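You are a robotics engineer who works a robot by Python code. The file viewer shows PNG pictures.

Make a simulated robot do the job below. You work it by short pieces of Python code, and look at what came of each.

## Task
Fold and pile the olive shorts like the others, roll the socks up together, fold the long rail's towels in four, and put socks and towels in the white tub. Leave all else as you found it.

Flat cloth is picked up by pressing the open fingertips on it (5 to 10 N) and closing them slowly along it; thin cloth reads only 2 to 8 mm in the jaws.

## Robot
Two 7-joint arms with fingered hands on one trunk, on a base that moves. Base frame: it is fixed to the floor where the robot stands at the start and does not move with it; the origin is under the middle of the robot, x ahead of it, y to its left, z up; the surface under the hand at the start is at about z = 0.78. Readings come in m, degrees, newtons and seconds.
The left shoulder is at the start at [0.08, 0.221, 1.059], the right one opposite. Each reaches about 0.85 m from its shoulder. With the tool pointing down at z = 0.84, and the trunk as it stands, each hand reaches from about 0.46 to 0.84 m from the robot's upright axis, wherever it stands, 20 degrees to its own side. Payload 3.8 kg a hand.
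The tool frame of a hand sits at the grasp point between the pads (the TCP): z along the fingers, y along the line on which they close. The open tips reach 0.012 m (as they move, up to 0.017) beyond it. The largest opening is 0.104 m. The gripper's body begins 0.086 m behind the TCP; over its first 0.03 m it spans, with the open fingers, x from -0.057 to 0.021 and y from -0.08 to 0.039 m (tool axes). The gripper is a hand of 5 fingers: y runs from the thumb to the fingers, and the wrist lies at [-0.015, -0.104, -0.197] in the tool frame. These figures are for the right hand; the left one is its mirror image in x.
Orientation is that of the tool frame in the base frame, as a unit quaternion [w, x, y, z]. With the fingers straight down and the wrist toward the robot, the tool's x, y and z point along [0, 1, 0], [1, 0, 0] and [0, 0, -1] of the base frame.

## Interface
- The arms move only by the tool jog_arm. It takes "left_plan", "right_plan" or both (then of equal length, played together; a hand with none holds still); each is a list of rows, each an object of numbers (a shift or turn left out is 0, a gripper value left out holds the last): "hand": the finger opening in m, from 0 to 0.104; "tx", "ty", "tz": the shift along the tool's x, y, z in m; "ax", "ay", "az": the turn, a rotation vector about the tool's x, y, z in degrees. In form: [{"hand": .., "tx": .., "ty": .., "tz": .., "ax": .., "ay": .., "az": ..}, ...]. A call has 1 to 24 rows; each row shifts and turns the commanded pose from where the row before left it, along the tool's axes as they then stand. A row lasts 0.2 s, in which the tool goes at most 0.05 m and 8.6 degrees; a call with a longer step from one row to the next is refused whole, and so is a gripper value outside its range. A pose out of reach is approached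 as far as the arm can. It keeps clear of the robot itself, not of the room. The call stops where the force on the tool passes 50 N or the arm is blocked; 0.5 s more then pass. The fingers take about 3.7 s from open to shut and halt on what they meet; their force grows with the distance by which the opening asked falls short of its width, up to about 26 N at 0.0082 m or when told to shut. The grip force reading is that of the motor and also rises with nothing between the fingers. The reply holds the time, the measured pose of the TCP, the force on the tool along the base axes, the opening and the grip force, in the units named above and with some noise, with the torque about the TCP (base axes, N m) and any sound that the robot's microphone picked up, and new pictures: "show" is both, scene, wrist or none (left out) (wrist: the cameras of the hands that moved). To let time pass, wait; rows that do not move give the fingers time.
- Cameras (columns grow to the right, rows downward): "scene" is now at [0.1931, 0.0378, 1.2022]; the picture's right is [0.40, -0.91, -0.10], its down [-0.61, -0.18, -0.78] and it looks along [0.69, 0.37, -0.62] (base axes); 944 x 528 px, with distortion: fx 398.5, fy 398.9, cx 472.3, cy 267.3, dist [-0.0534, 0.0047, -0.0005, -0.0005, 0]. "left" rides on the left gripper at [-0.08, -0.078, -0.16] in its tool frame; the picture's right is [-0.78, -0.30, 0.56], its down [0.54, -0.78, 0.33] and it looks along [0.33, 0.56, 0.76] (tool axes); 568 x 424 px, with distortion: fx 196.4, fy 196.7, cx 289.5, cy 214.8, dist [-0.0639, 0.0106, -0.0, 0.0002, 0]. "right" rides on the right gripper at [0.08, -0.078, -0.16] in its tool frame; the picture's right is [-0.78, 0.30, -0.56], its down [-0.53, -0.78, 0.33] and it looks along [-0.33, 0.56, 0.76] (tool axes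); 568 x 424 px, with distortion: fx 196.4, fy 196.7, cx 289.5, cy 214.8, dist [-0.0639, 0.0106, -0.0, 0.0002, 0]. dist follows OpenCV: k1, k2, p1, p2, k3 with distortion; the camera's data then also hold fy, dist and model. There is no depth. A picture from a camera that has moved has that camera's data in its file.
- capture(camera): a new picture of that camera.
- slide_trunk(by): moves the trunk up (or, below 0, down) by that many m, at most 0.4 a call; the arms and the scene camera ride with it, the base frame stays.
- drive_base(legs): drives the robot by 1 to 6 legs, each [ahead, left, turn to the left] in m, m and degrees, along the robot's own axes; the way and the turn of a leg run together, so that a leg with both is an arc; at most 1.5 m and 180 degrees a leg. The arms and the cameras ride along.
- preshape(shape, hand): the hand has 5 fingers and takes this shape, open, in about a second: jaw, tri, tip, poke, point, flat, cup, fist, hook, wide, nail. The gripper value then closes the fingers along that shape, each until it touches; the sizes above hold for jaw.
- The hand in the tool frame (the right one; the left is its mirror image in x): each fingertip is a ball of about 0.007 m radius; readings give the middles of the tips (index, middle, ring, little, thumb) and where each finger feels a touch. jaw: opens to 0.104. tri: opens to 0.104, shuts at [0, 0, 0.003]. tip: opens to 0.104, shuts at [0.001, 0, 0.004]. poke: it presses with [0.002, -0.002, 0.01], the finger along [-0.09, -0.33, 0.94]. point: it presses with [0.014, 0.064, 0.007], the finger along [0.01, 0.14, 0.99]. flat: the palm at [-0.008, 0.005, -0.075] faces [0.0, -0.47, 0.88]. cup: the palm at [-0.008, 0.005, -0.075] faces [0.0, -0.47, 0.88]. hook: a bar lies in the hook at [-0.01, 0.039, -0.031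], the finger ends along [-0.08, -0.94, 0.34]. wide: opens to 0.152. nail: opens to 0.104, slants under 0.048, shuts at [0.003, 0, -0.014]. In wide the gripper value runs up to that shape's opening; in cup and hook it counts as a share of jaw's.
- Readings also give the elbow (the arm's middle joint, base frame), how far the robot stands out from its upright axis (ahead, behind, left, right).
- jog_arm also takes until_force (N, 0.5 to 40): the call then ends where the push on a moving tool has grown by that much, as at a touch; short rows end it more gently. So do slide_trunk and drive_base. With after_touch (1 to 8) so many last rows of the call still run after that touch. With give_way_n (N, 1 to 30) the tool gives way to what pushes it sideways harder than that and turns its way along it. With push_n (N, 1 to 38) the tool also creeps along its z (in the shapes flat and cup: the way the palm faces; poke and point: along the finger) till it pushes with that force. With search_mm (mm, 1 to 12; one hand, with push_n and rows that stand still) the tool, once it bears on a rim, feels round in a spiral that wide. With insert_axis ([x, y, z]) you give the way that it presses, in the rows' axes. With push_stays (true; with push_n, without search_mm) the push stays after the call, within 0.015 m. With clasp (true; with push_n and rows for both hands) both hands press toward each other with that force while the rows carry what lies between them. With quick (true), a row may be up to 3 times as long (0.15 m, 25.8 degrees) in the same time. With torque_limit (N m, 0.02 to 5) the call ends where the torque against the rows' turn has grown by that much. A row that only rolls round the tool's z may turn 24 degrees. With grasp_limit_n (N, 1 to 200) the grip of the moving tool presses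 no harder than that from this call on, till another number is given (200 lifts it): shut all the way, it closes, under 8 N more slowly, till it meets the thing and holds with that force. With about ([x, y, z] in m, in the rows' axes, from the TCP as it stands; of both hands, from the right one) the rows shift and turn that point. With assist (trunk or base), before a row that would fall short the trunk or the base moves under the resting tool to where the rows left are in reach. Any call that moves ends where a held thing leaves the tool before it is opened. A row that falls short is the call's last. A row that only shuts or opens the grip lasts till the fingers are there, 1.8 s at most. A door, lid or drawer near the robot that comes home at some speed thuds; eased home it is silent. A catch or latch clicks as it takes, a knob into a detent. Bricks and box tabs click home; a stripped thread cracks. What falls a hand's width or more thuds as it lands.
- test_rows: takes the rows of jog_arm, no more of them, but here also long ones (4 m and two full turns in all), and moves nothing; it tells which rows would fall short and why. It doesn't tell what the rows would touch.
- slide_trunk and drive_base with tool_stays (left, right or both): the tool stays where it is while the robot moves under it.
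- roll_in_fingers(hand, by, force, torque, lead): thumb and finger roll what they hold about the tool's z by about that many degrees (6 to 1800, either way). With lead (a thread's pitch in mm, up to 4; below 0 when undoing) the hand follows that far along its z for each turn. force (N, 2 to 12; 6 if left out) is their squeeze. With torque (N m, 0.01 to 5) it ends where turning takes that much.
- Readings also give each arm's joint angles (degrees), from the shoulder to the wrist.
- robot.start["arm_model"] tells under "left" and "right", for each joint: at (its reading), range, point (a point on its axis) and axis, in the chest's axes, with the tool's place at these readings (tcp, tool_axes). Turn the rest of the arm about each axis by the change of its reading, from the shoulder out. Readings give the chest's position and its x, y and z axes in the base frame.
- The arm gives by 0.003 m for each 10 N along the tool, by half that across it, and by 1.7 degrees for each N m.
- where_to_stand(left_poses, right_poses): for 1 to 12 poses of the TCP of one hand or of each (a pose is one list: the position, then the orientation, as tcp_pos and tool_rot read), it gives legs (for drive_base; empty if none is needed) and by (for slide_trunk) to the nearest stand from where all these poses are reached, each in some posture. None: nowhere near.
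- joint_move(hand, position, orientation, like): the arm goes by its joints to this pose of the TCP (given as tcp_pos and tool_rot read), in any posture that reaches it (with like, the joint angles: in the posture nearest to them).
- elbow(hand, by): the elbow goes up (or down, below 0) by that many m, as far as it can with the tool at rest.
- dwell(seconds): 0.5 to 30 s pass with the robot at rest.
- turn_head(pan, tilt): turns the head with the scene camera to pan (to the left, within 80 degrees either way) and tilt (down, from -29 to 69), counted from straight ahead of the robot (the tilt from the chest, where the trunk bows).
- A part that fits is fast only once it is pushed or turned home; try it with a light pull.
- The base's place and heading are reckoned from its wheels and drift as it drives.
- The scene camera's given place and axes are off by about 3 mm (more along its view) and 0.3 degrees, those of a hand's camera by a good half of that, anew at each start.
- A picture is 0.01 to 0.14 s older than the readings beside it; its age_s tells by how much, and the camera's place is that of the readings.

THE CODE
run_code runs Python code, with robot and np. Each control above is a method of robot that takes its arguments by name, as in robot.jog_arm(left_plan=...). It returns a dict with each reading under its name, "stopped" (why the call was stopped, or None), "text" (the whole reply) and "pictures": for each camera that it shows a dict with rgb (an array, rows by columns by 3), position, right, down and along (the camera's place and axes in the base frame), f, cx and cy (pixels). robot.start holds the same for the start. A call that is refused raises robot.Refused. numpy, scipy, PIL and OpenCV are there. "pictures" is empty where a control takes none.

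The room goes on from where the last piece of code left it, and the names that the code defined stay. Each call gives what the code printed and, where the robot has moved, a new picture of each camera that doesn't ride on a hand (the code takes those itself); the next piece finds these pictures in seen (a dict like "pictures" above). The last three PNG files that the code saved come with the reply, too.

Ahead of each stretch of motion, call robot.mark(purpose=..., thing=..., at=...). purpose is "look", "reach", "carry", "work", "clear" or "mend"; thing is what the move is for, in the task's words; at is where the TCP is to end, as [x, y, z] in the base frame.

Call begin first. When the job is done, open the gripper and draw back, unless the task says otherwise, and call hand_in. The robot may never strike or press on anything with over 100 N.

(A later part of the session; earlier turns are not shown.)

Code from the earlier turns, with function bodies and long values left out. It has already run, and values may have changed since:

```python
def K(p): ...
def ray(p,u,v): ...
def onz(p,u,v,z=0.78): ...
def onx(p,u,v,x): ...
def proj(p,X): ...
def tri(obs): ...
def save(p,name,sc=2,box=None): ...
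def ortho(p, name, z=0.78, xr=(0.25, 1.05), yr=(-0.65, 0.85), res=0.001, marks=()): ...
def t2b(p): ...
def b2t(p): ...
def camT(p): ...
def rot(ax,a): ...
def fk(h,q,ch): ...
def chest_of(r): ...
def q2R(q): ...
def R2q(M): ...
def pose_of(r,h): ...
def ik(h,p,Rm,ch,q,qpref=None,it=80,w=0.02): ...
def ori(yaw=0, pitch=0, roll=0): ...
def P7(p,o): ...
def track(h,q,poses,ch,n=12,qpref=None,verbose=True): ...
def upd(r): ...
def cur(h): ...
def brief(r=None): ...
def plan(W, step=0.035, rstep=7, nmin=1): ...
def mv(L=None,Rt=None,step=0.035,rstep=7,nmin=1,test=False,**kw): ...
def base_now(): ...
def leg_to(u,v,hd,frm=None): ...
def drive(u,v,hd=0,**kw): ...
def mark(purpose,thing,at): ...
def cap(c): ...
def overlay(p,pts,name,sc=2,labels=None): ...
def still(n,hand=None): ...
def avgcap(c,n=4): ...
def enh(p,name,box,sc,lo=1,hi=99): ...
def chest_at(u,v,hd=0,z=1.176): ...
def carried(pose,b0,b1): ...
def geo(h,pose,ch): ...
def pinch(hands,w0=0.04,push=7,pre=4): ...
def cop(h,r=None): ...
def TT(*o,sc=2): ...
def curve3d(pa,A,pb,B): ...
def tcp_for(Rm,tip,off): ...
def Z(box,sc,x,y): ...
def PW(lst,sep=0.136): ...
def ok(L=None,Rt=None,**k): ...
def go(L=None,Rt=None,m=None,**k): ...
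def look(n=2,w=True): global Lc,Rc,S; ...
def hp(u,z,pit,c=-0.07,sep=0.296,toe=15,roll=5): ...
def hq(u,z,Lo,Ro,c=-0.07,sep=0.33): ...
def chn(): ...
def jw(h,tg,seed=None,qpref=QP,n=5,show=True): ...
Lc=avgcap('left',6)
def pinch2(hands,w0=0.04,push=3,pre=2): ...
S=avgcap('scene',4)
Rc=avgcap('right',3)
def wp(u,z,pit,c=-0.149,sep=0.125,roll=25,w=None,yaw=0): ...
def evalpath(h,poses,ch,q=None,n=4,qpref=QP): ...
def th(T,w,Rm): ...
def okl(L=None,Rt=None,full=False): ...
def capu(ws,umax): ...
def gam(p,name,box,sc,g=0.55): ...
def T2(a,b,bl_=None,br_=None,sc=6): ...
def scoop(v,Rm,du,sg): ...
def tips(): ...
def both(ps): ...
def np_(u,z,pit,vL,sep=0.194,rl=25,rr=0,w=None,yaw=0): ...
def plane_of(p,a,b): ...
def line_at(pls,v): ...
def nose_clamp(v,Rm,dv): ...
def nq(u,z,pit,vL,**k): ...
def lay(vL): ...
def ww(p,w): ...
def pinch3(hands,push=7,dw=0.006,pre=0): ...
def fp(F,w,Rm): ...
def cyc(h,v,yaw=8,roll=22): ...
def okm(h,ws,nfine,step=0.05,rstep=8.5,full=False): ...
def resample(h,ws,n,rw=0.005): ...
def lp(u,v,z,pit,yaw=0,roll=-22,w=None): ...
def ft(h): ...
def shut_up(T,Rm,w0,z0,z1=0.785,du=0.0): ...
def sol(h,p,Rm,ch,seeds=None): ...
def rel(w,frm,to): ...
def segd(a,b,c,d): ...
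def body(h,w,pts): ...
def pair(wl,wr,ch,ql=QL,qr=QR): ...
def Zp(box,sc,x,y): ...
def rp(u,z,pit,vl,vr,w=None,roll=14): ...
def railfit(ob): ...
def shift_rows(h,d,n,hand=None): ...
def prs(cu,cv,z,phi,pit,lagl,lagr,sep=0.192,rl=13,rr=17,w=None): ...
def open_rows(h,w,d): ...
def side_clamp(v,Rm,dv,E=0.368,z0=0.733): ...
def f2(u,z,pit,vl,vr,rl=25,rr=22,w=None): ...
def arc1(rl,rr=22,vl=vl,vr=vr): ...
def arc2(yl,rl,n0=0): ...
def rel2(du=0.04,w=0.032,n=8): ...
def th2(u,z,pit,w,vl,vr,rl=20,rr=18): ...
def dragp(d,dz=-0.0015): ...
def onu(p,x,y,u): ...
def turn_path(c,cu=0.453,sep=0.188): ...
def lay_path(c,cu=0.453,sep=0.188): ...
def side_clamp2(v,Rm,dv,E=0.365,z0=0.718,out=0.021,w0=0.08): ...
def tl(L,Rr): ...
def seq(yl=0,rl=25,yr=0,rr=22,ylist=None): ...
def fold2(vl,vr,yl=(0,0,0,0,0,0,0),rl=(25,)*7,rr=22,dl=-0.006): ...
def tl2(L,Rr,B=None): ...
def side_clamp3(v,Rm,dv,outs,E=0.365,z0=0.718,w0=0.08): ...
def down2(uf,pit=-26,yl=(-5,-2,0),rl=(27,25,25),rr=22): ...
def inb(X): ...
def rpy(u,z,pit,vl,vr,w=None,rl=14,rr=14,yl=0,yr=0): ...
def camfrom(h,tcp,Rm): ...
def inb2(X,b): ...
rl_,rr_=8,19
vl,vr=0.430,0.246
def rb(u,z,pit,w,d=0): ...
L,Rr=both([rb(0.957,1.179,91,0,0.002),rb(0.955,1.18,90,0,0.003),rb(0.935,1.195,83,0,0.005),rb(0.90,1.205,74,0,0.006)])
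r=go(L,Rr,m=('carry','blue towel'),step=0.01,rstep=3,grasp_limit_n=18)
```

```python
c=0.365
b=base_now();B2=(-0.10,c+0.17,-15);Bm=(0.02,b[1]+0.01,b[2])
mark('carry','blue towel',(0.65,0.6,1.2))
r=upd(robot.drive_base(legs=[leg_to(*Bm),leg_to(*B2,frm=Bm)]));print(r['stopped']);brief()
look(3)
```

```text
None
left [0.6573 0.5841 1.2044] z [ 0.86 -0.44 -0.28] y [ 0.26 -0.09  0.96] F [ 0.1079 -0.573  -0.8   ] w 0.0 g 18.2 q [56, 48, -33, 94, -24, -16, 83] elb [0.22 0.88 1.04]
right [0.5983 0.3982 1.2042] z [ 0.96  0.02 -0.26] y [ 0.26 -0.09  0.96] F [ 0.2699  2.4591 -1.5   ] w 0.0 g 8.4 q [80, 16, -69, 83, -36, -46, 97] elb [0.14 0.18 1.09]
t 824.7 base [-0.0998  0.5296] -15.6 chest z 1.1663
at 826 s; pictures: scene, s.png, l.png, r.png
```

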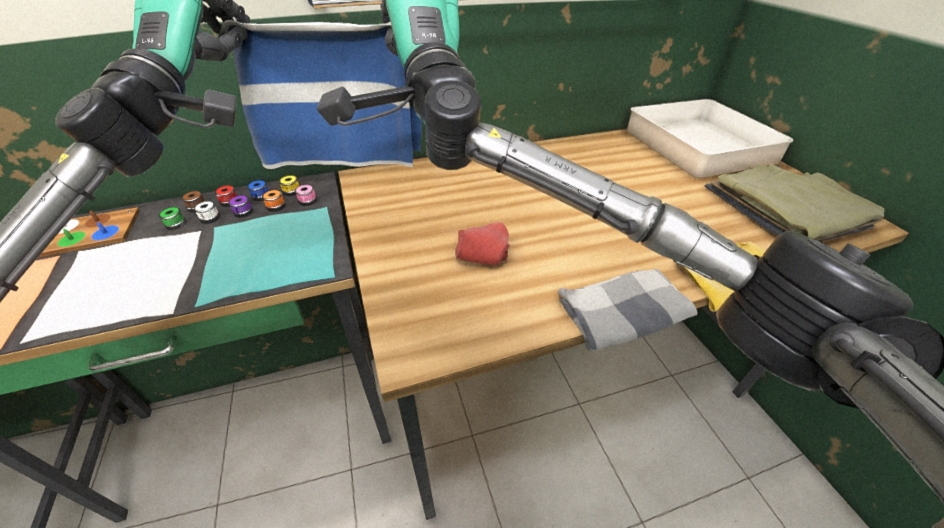

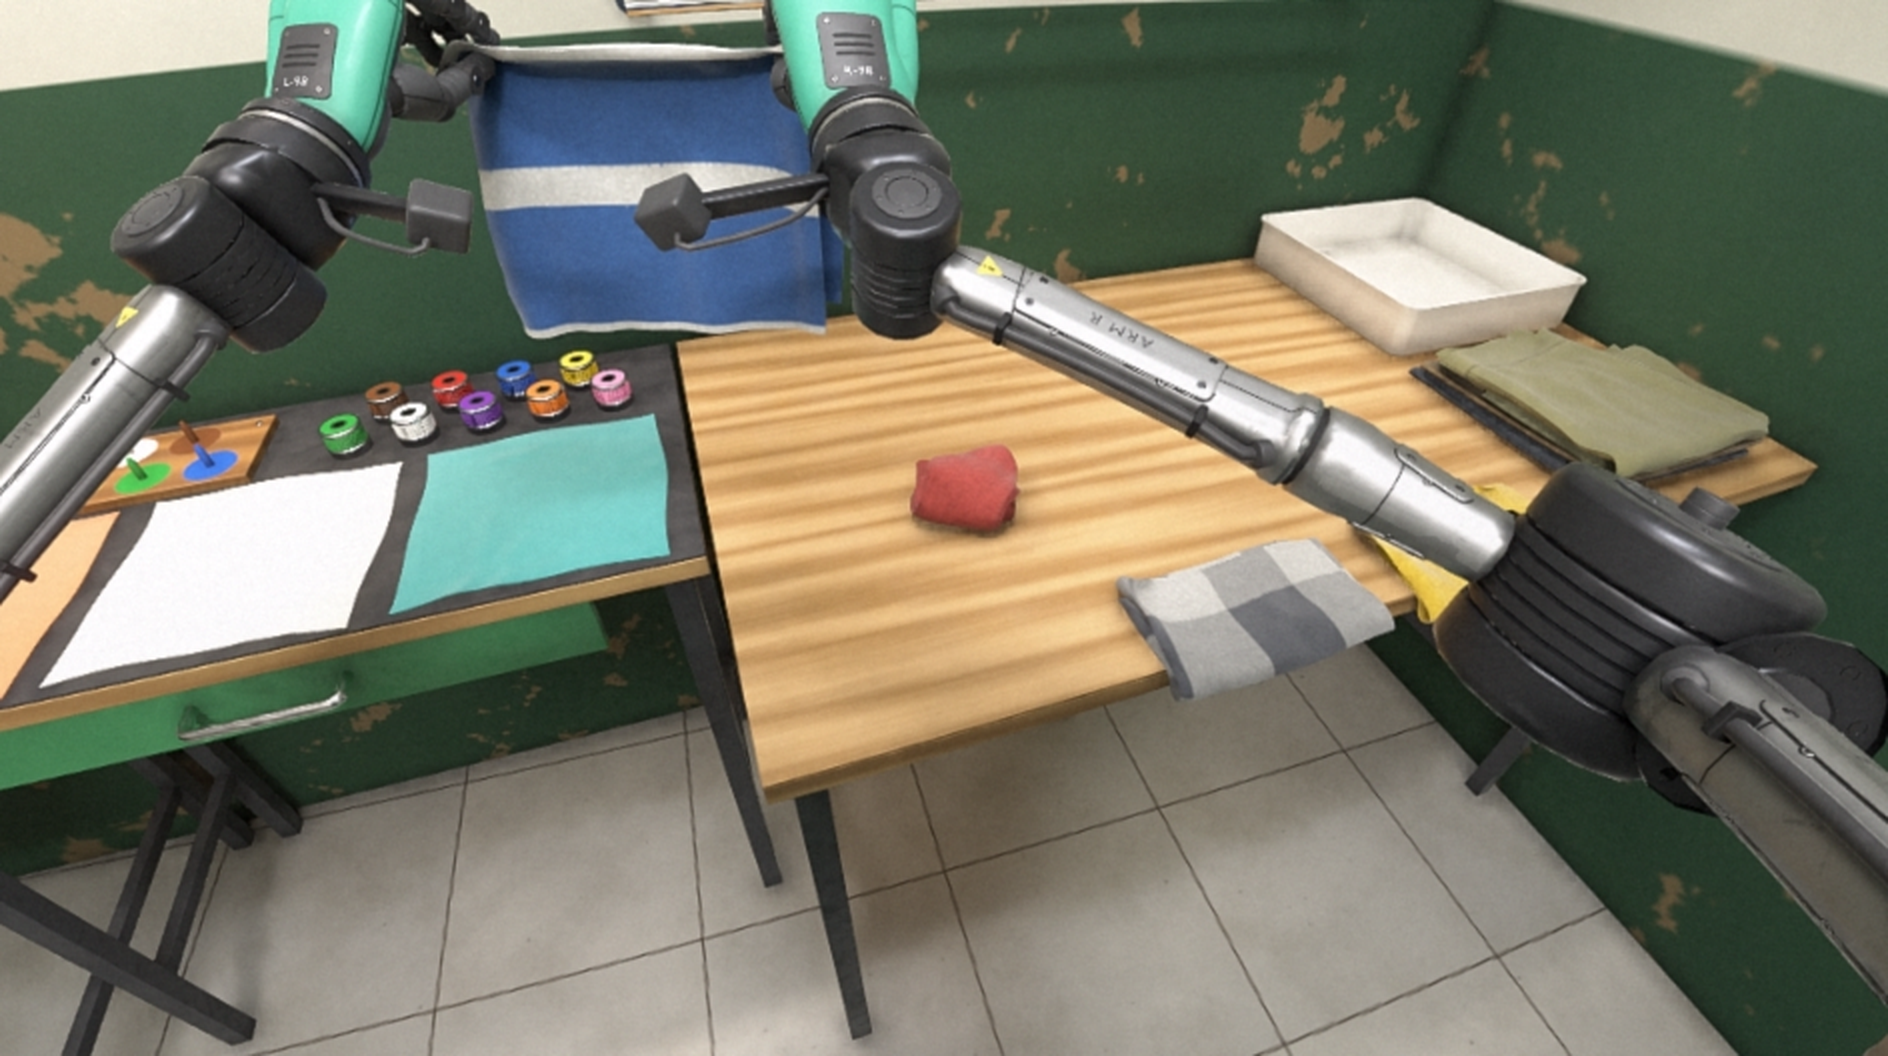

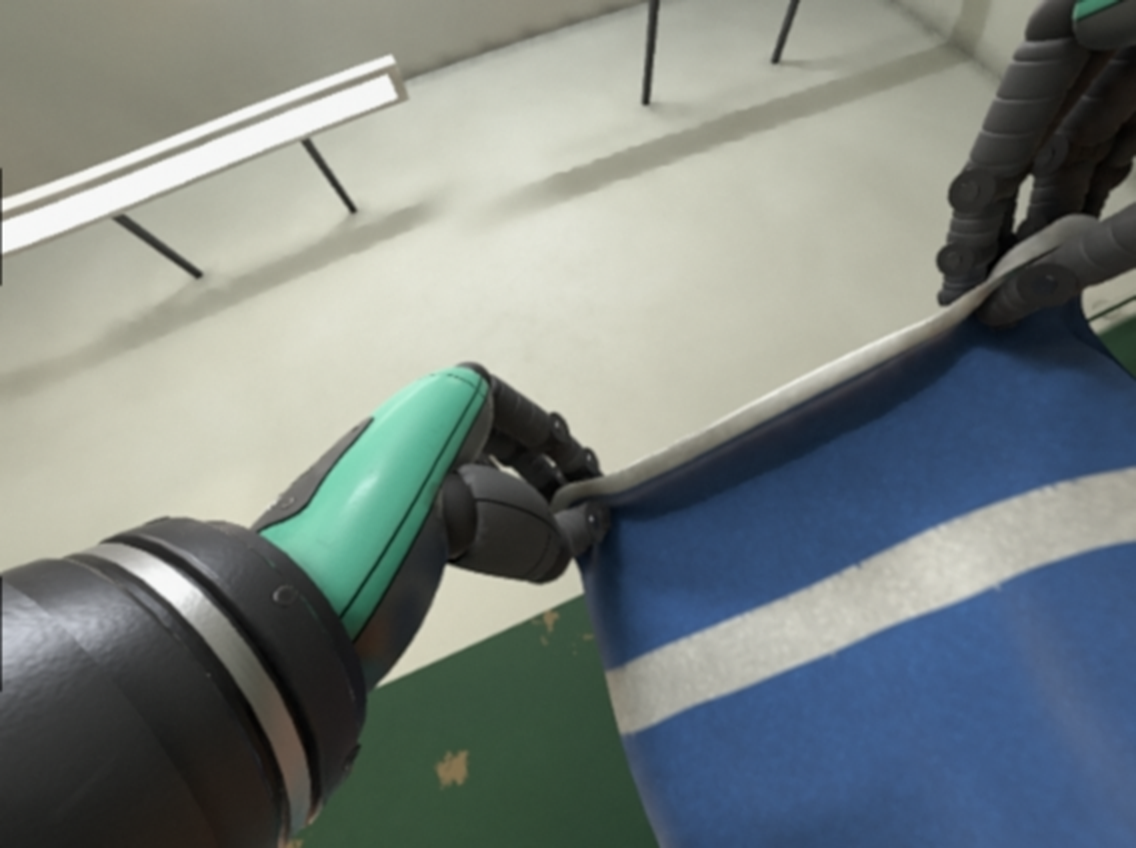

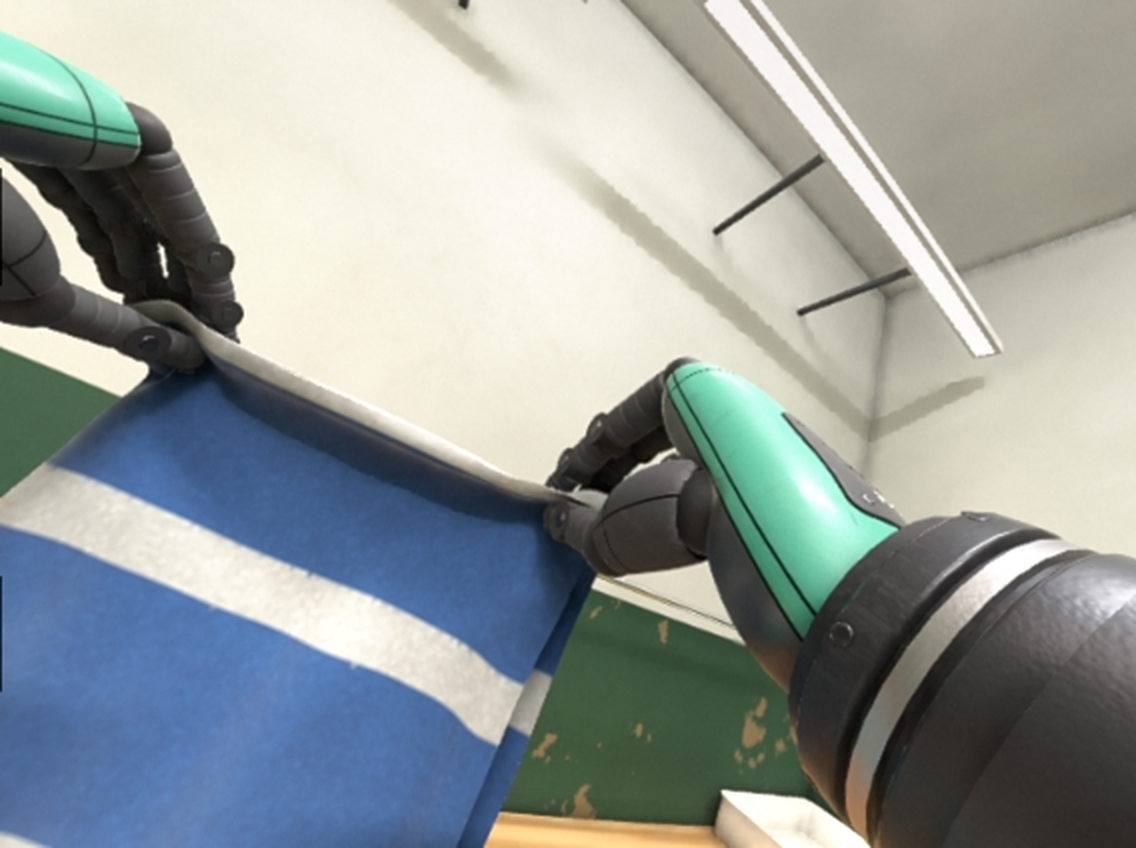

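```python
for x,y,z in [(765,790,0.778),(1160,671,0.778),(1818,466,0.778),(990,532,0.785),(912,512,0.795),(1015,520,0.785),(704,558,0.778),(1180,700,0.775)]: print(onz(S,x/2,y/2,z))
def turn_path(c,cu=0.453,sep=0.188):
    return both([prs(0.56,c+0.02,1.17,-32,62,3,6,sep,rl=12,rr=17),prs(0.50,c-0.04,1.12,-55,52,9,15,sep),prs(cu+0.008,c-0.08,1.07,-78,45,15,25,sep),prs(cu,c-0.105,1.025,-90,42,18,30,sep)])
cu=0.447
L,Rr=turn_path(c,cu,0.191);L2,R2=lay_path(c,cu,0.191)
print(tl2(L+L2,Rr+R2))
```

```text
[0.3617 0.5103 0.778 ]
[0.3664 0.1815 0.778 ]
[ 0.3704 -0.7244  0.778 ]
[0.5653 0.2564 0.785 ]
[0.6065 0.3229 0.795 ]
[0.574  0.2265 0.785 ]
[0.6236 0.5251 0.778 ]
[0.3369 0.1794 0.775 ]
every row is in reach
at 826 s; pictures: scene
```

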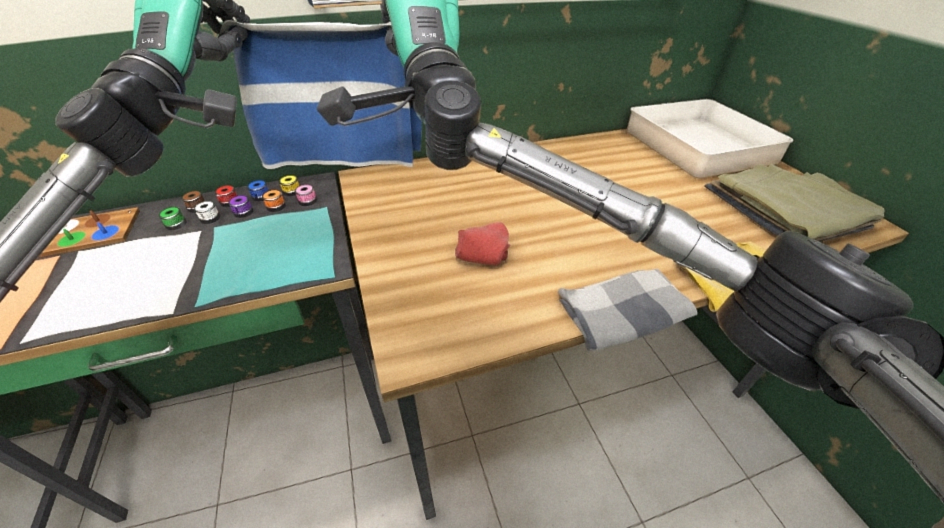

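```python
cu=0.439
L,Rr=turn_path(c,cu,0.191)
r=go(L,Rr,m=('carry','blue towel'),step=0.025,rstep=5)
look(3)
```

```text
left [0.5344 0.26   1.0255] z [-0.01 -0.69 -0.72] y [ 0.23 -0.71  0.67] F [ 0.5036 -0.0797 -0.1   ] w 0.0 g 17.5 q [101, 13, -114, 49, 22, 34, 89] elb [0.29 0.69 1.17]
right [0.3427 0.2607 1.0261] z [ 0.57 -0.41 -0.71] y [ 0.38 -0.64  0.67] F [ 0.4343 -0.2673 -0.6   ] w 0.0 g 8.4 q [54, 33, -64, 130, -28, -115, 84] elb [0.04 0.12 0.99]
t 830.7 base [-0.0998  0.5296] -15.6 chest z 1.1665
at 832 s; pictures: scene, s.png, l.png, r.png
```

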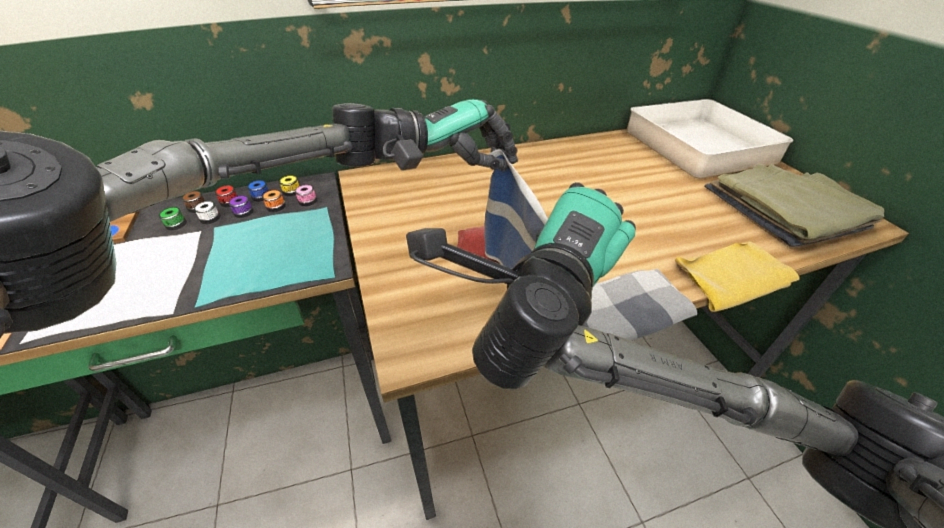

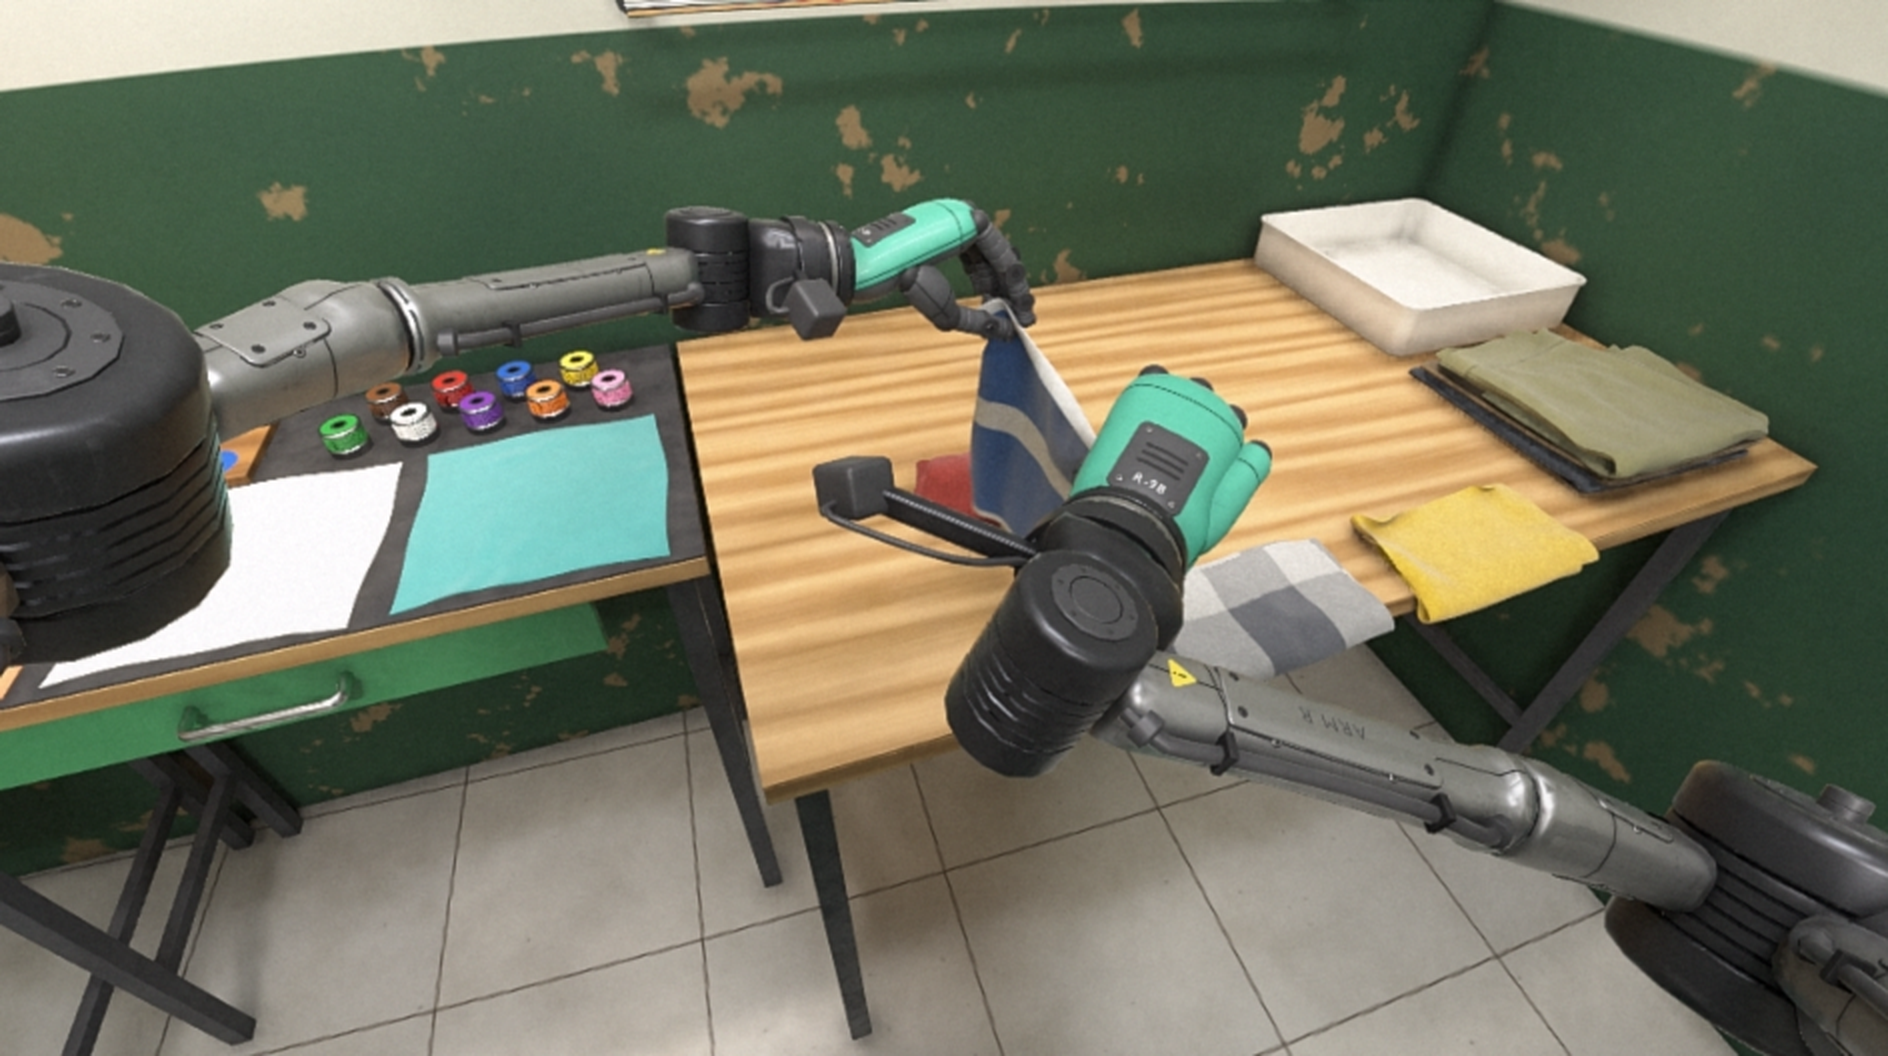

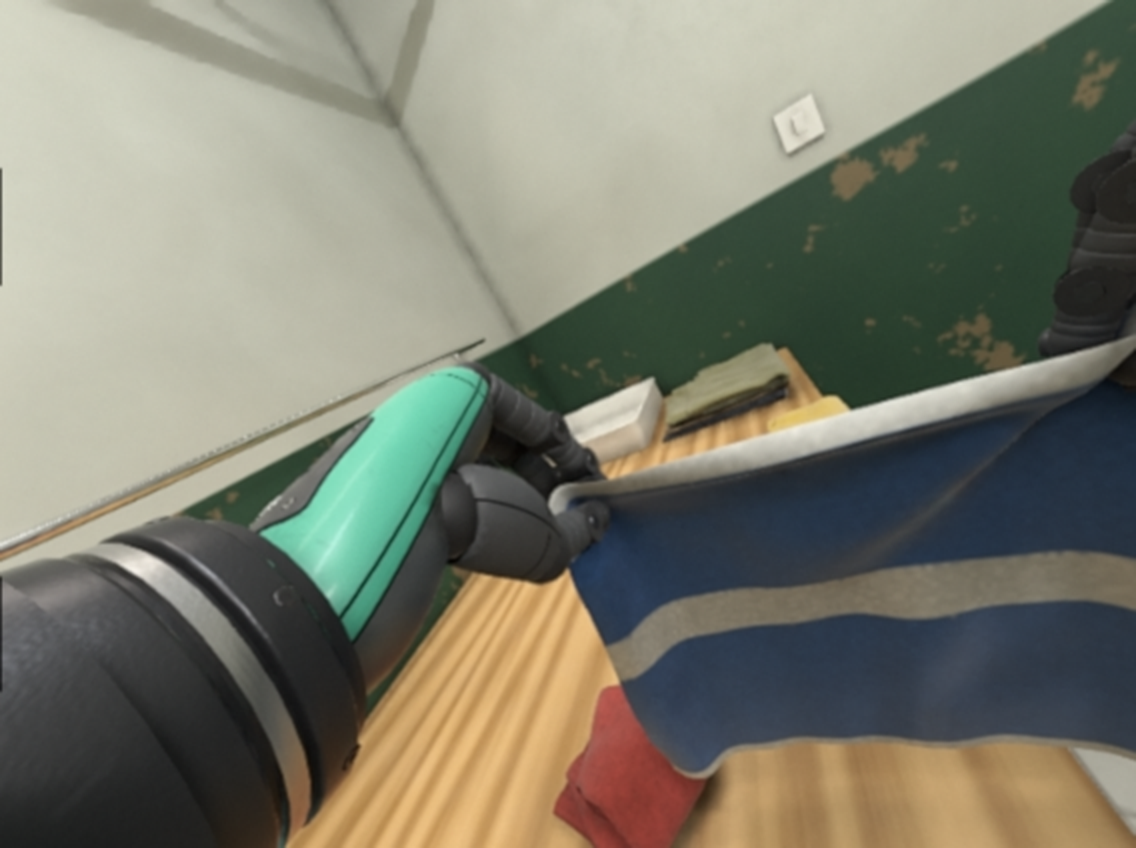

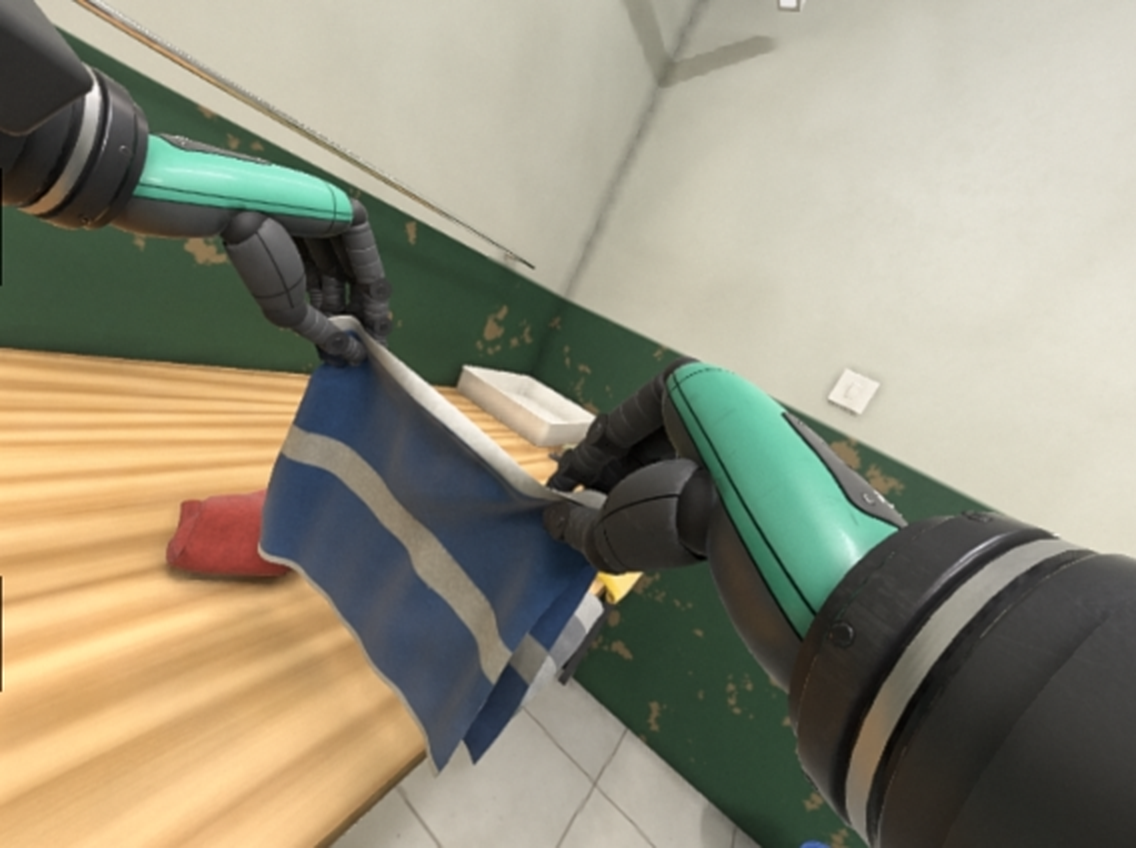

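```python
TT((Lc,695,777),(Rc,258,552),(S,972,510))
for x,y in [(438,775),(473,765)]:
    print([np.round(onz(Rc,x/2,y/2,z),3).tolist() for z in (0.83,0.82)])
gam(Rc,'a.png',(70,200,330,410),6,0.8)
```

```text
[0.5584 0.2785 0.8266] [[0.1, 2.7], [1.3, -0.1], [0.3, -0.7]]
[[0.333, 0.272, 0.83], [0.335, 0.267, 0.82]]
[[0.322, 0.252, 0.83], [0.324, 0.246, 0.82]]
at 832 s; pictures: a.png
```

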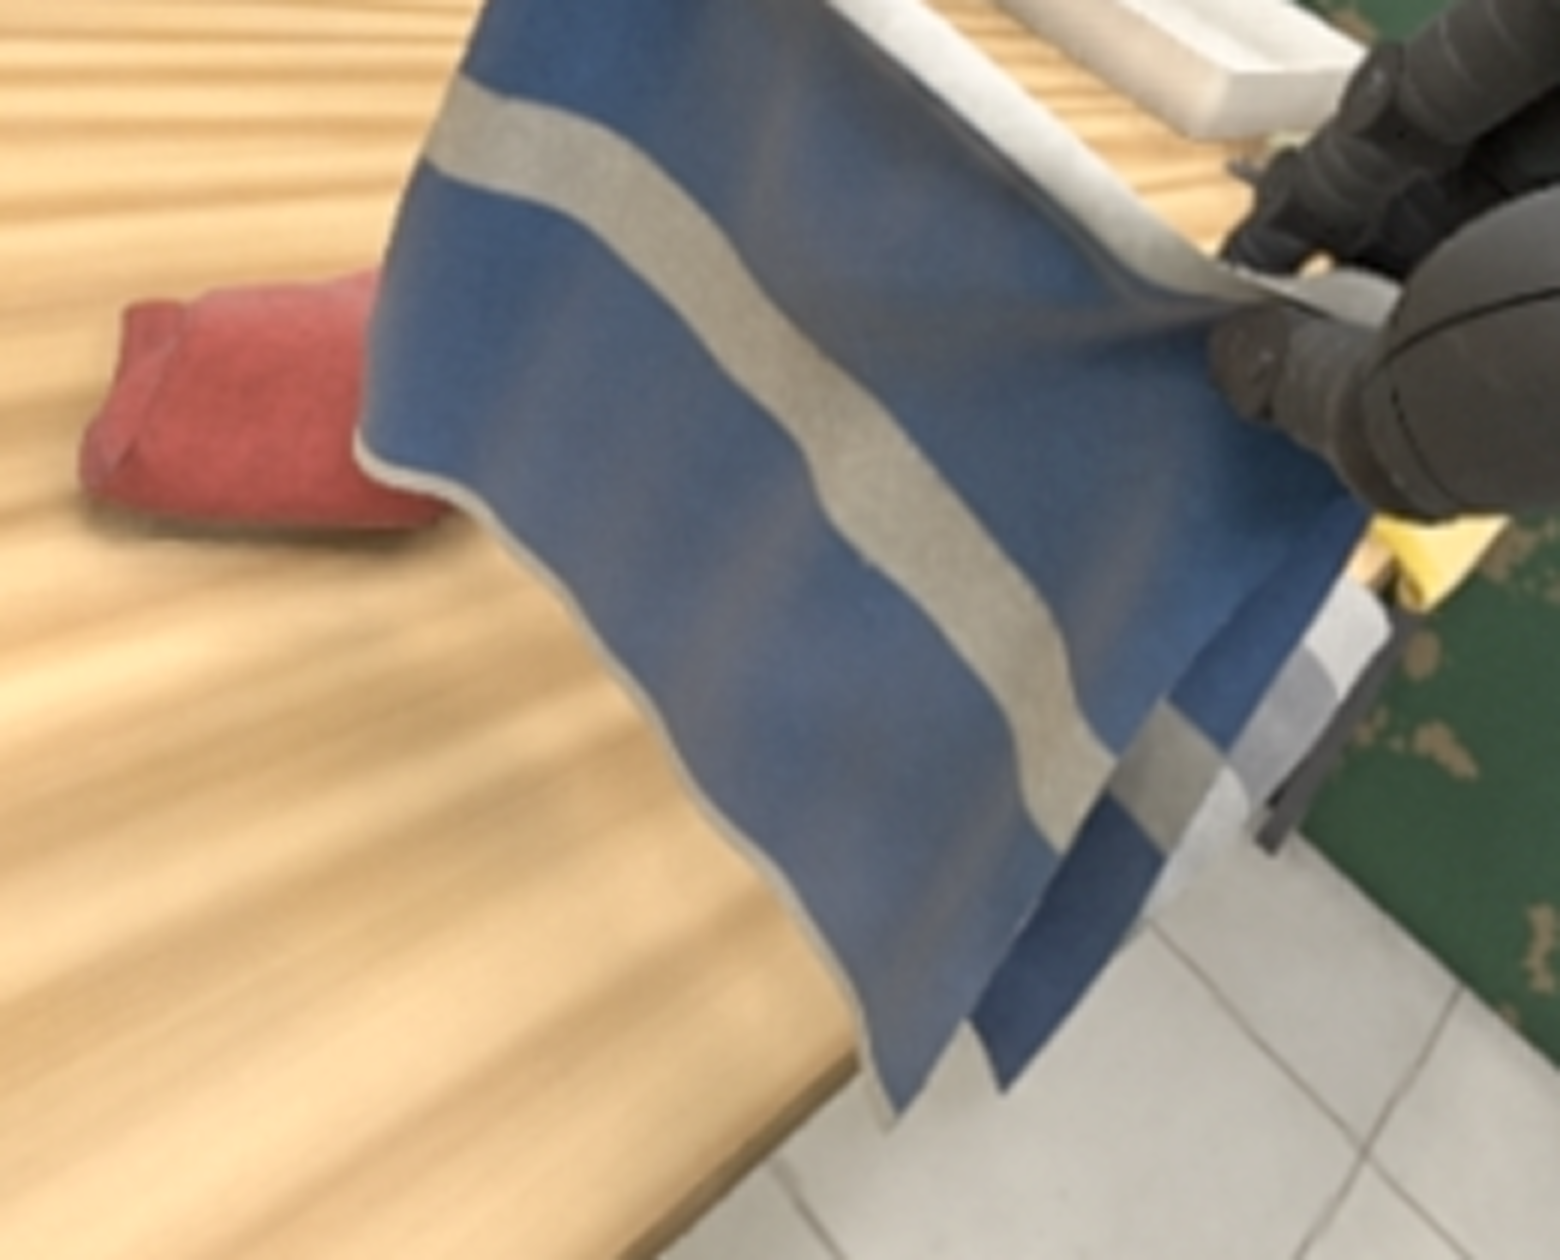

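```python
sp=0.191
L,Rr=both([prs(0.437,0.266,1.0,-90,42,18,30,sp),prs(0.439,0.333,0.933,-90,40,18,30,sp),prs(0.444,0.408,0.86,-90,35,18,30,sp),prs(0.447,0.453,0.818,-90,31,18,30,sp),prs(0.448,0.474,0.799,-90,28,18,30,sp)])
r=go(L,Rr,m=('work','blue towel, first fold'),step=0.02)
look(3)
```

```text
left [0.5447 0.474  0.7984] z [-0.07 -0.5  -0.86] y [ 0.27 -0.84  0.47] F [ 0.5871 -0.4304  0.3   ] w 0.0 g 18.0 q [84, 28, -119, 43, 15, 49, 79] elb [0.28 0.77 1.09]
right [0.3545 0.4738 0.8   ] z [ 0.48 -0.25 -0.84] y [ 0.43 -0.77  0.47] F [ 0.1529 -0.1632 -0.4   ] w 0.0 g 8.1 q [36, -3, -77, 85, -40, -108, 109] elb [0.04 0.31 0.91]
t 835.9 base [-0.0998  0.5296] -15.6 chest z 1.1663
at 836 s; pictures: scene, s.png, l.png, r.png
```

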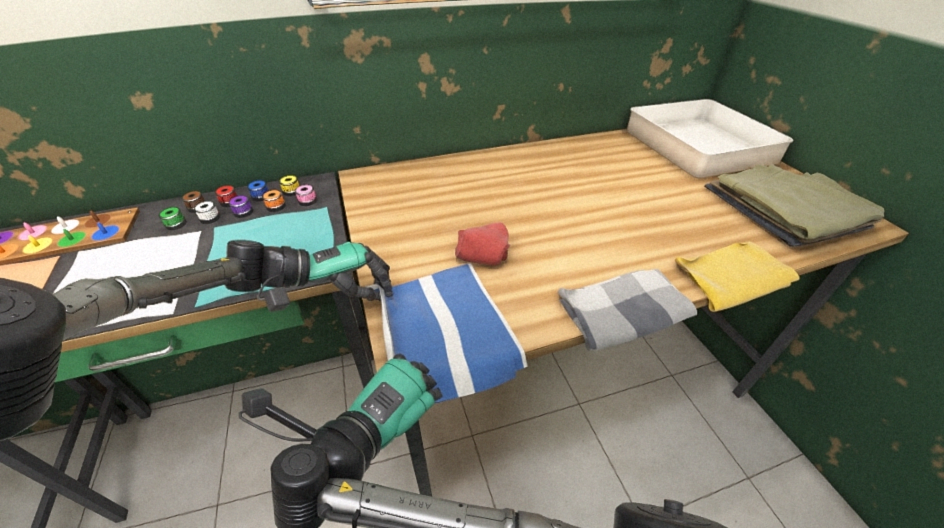

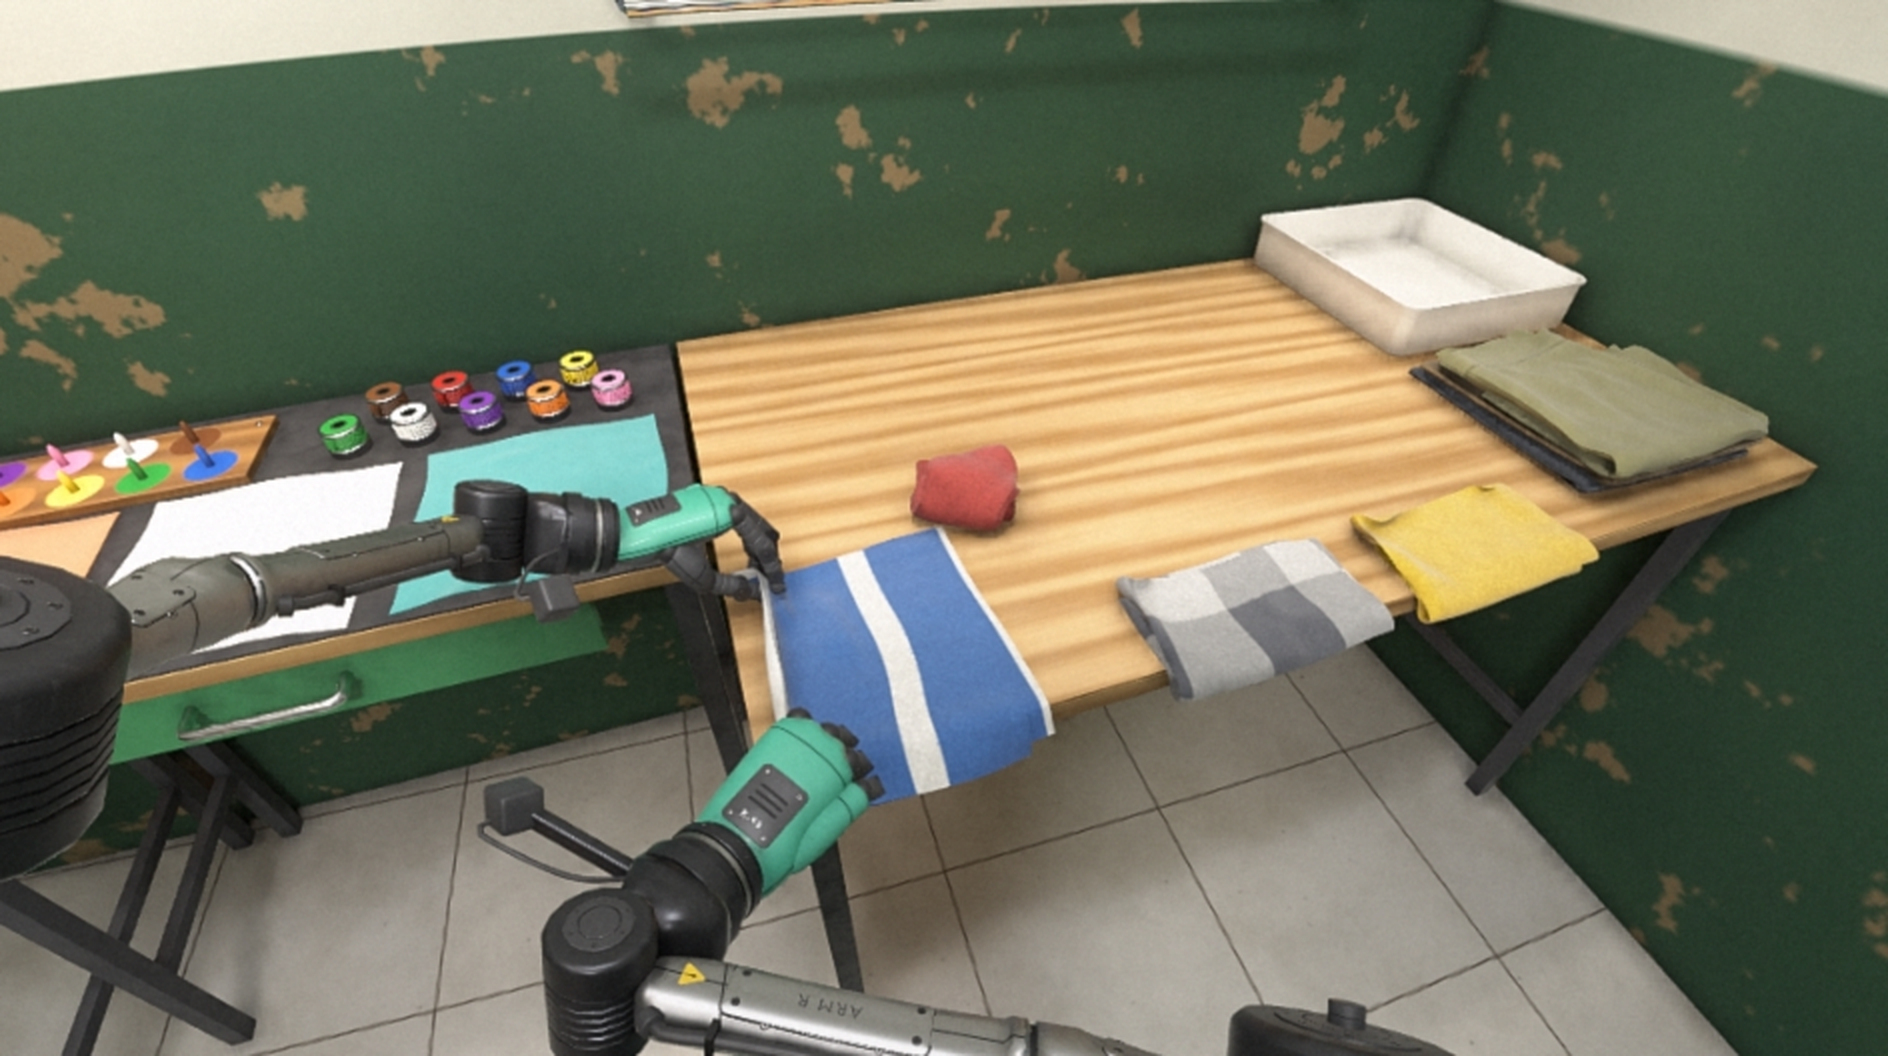

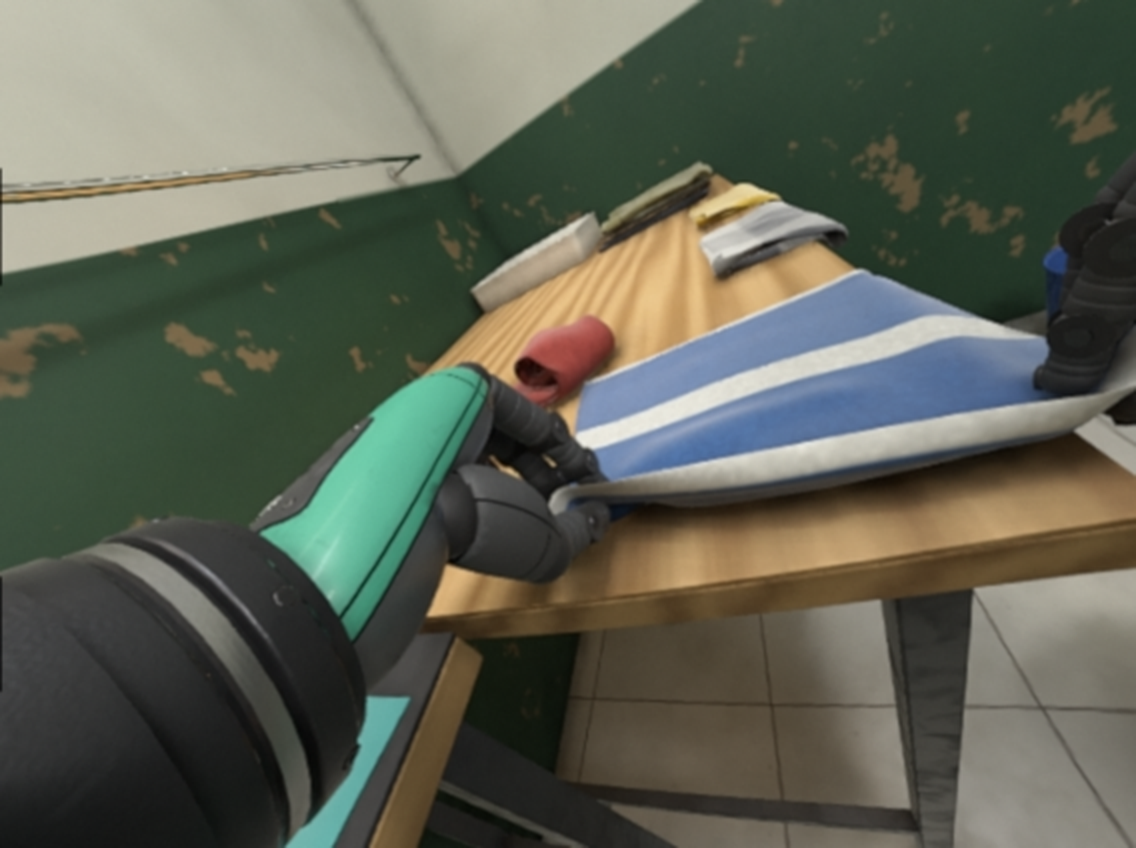

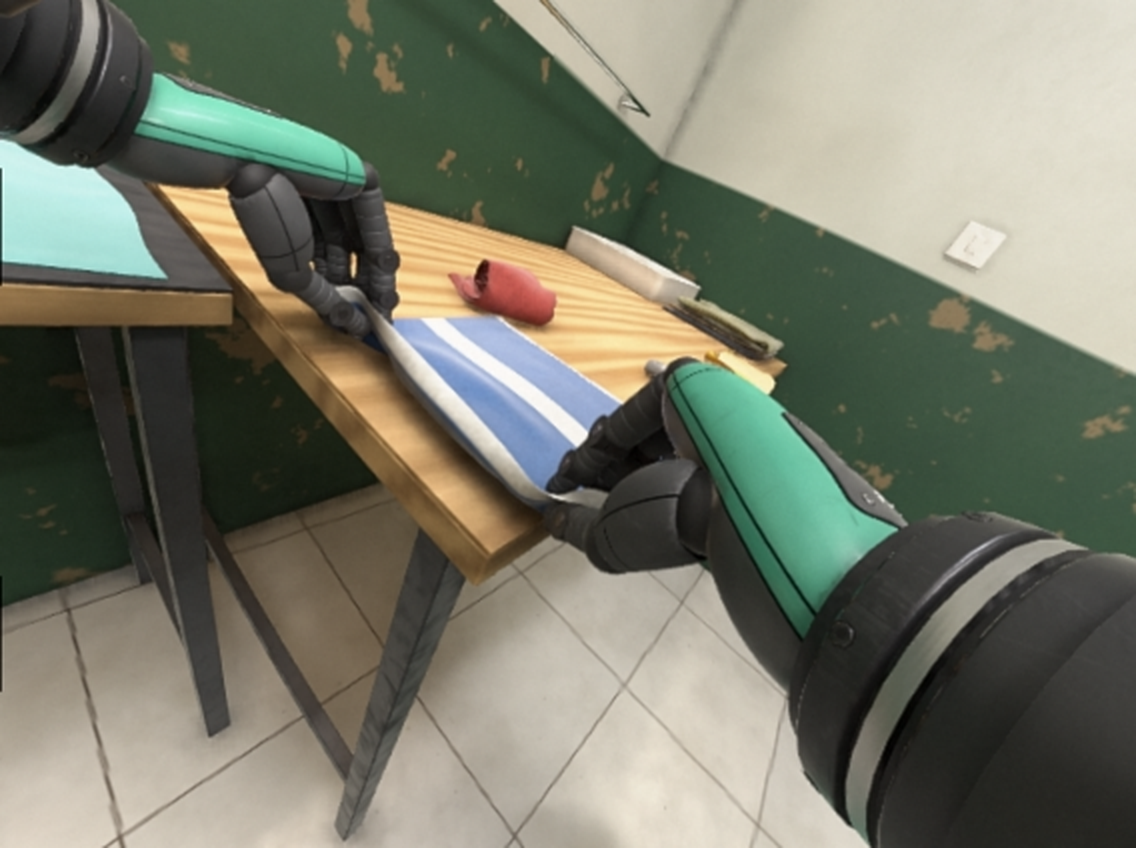

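```python
mark('clear','blue towel',(0.52,0.52,0.85))
r=upd(robot.jog_arm(left_plan=open_rows('left',0.022,(0,0.003,0.005)),right_plan=open_rows('right',0.022,(0,0.003,0.004))))
pl,Rl=cur('left');pr,Rq=cur('right')
L=[(pl+np.array([-0.003,0.024,0.002]),Rl),(pl+np.array([-0.008,0.042,0.008]),Rl),(pl+np.array([-0.025,0.048,0.05]),Rl)]
Rr=[(pr+np.array([0,0.025,0.002]),Rq),(pr+np.array([-0.002,0.044,0.008]),Rq),(pr+np.array([-0.01,0.048,0.045]),Rq)]
r=go(L,Rr,step=0.012)
look(3)
ortho(S,'s.png',0.782,(0.28,0.68),(0.16,0.60),0.0004)
```

```text
left [0.5199 0.5245 0.8529] z [-0.07 -0.5  -0.86] y [ 0.27 -0.84  0.47] F [ 1.0073 -0.1594  0.3   ] w 0.0218 g 0.1 q [96, 44, -125, 66, 13, 44, 80] elb [0.27 0.85 1.14]
right [0.344  0.525  0.8485] z [ 0.48 -0.24 -0.84] y [ 0.44 -0.77  0.47] F [-0.1285 -0.0591 -0.3   ] w 0.0216 g 0.0 q [39, -11, -79, 84, -40, -115, 106] elb [0.05 0.35 0.93]
t 839.3 base [-0.0998  0.5296] -15.6 chest z 1.1664
at 839 s; pictures: scene, l.png, r.png, s.png
```

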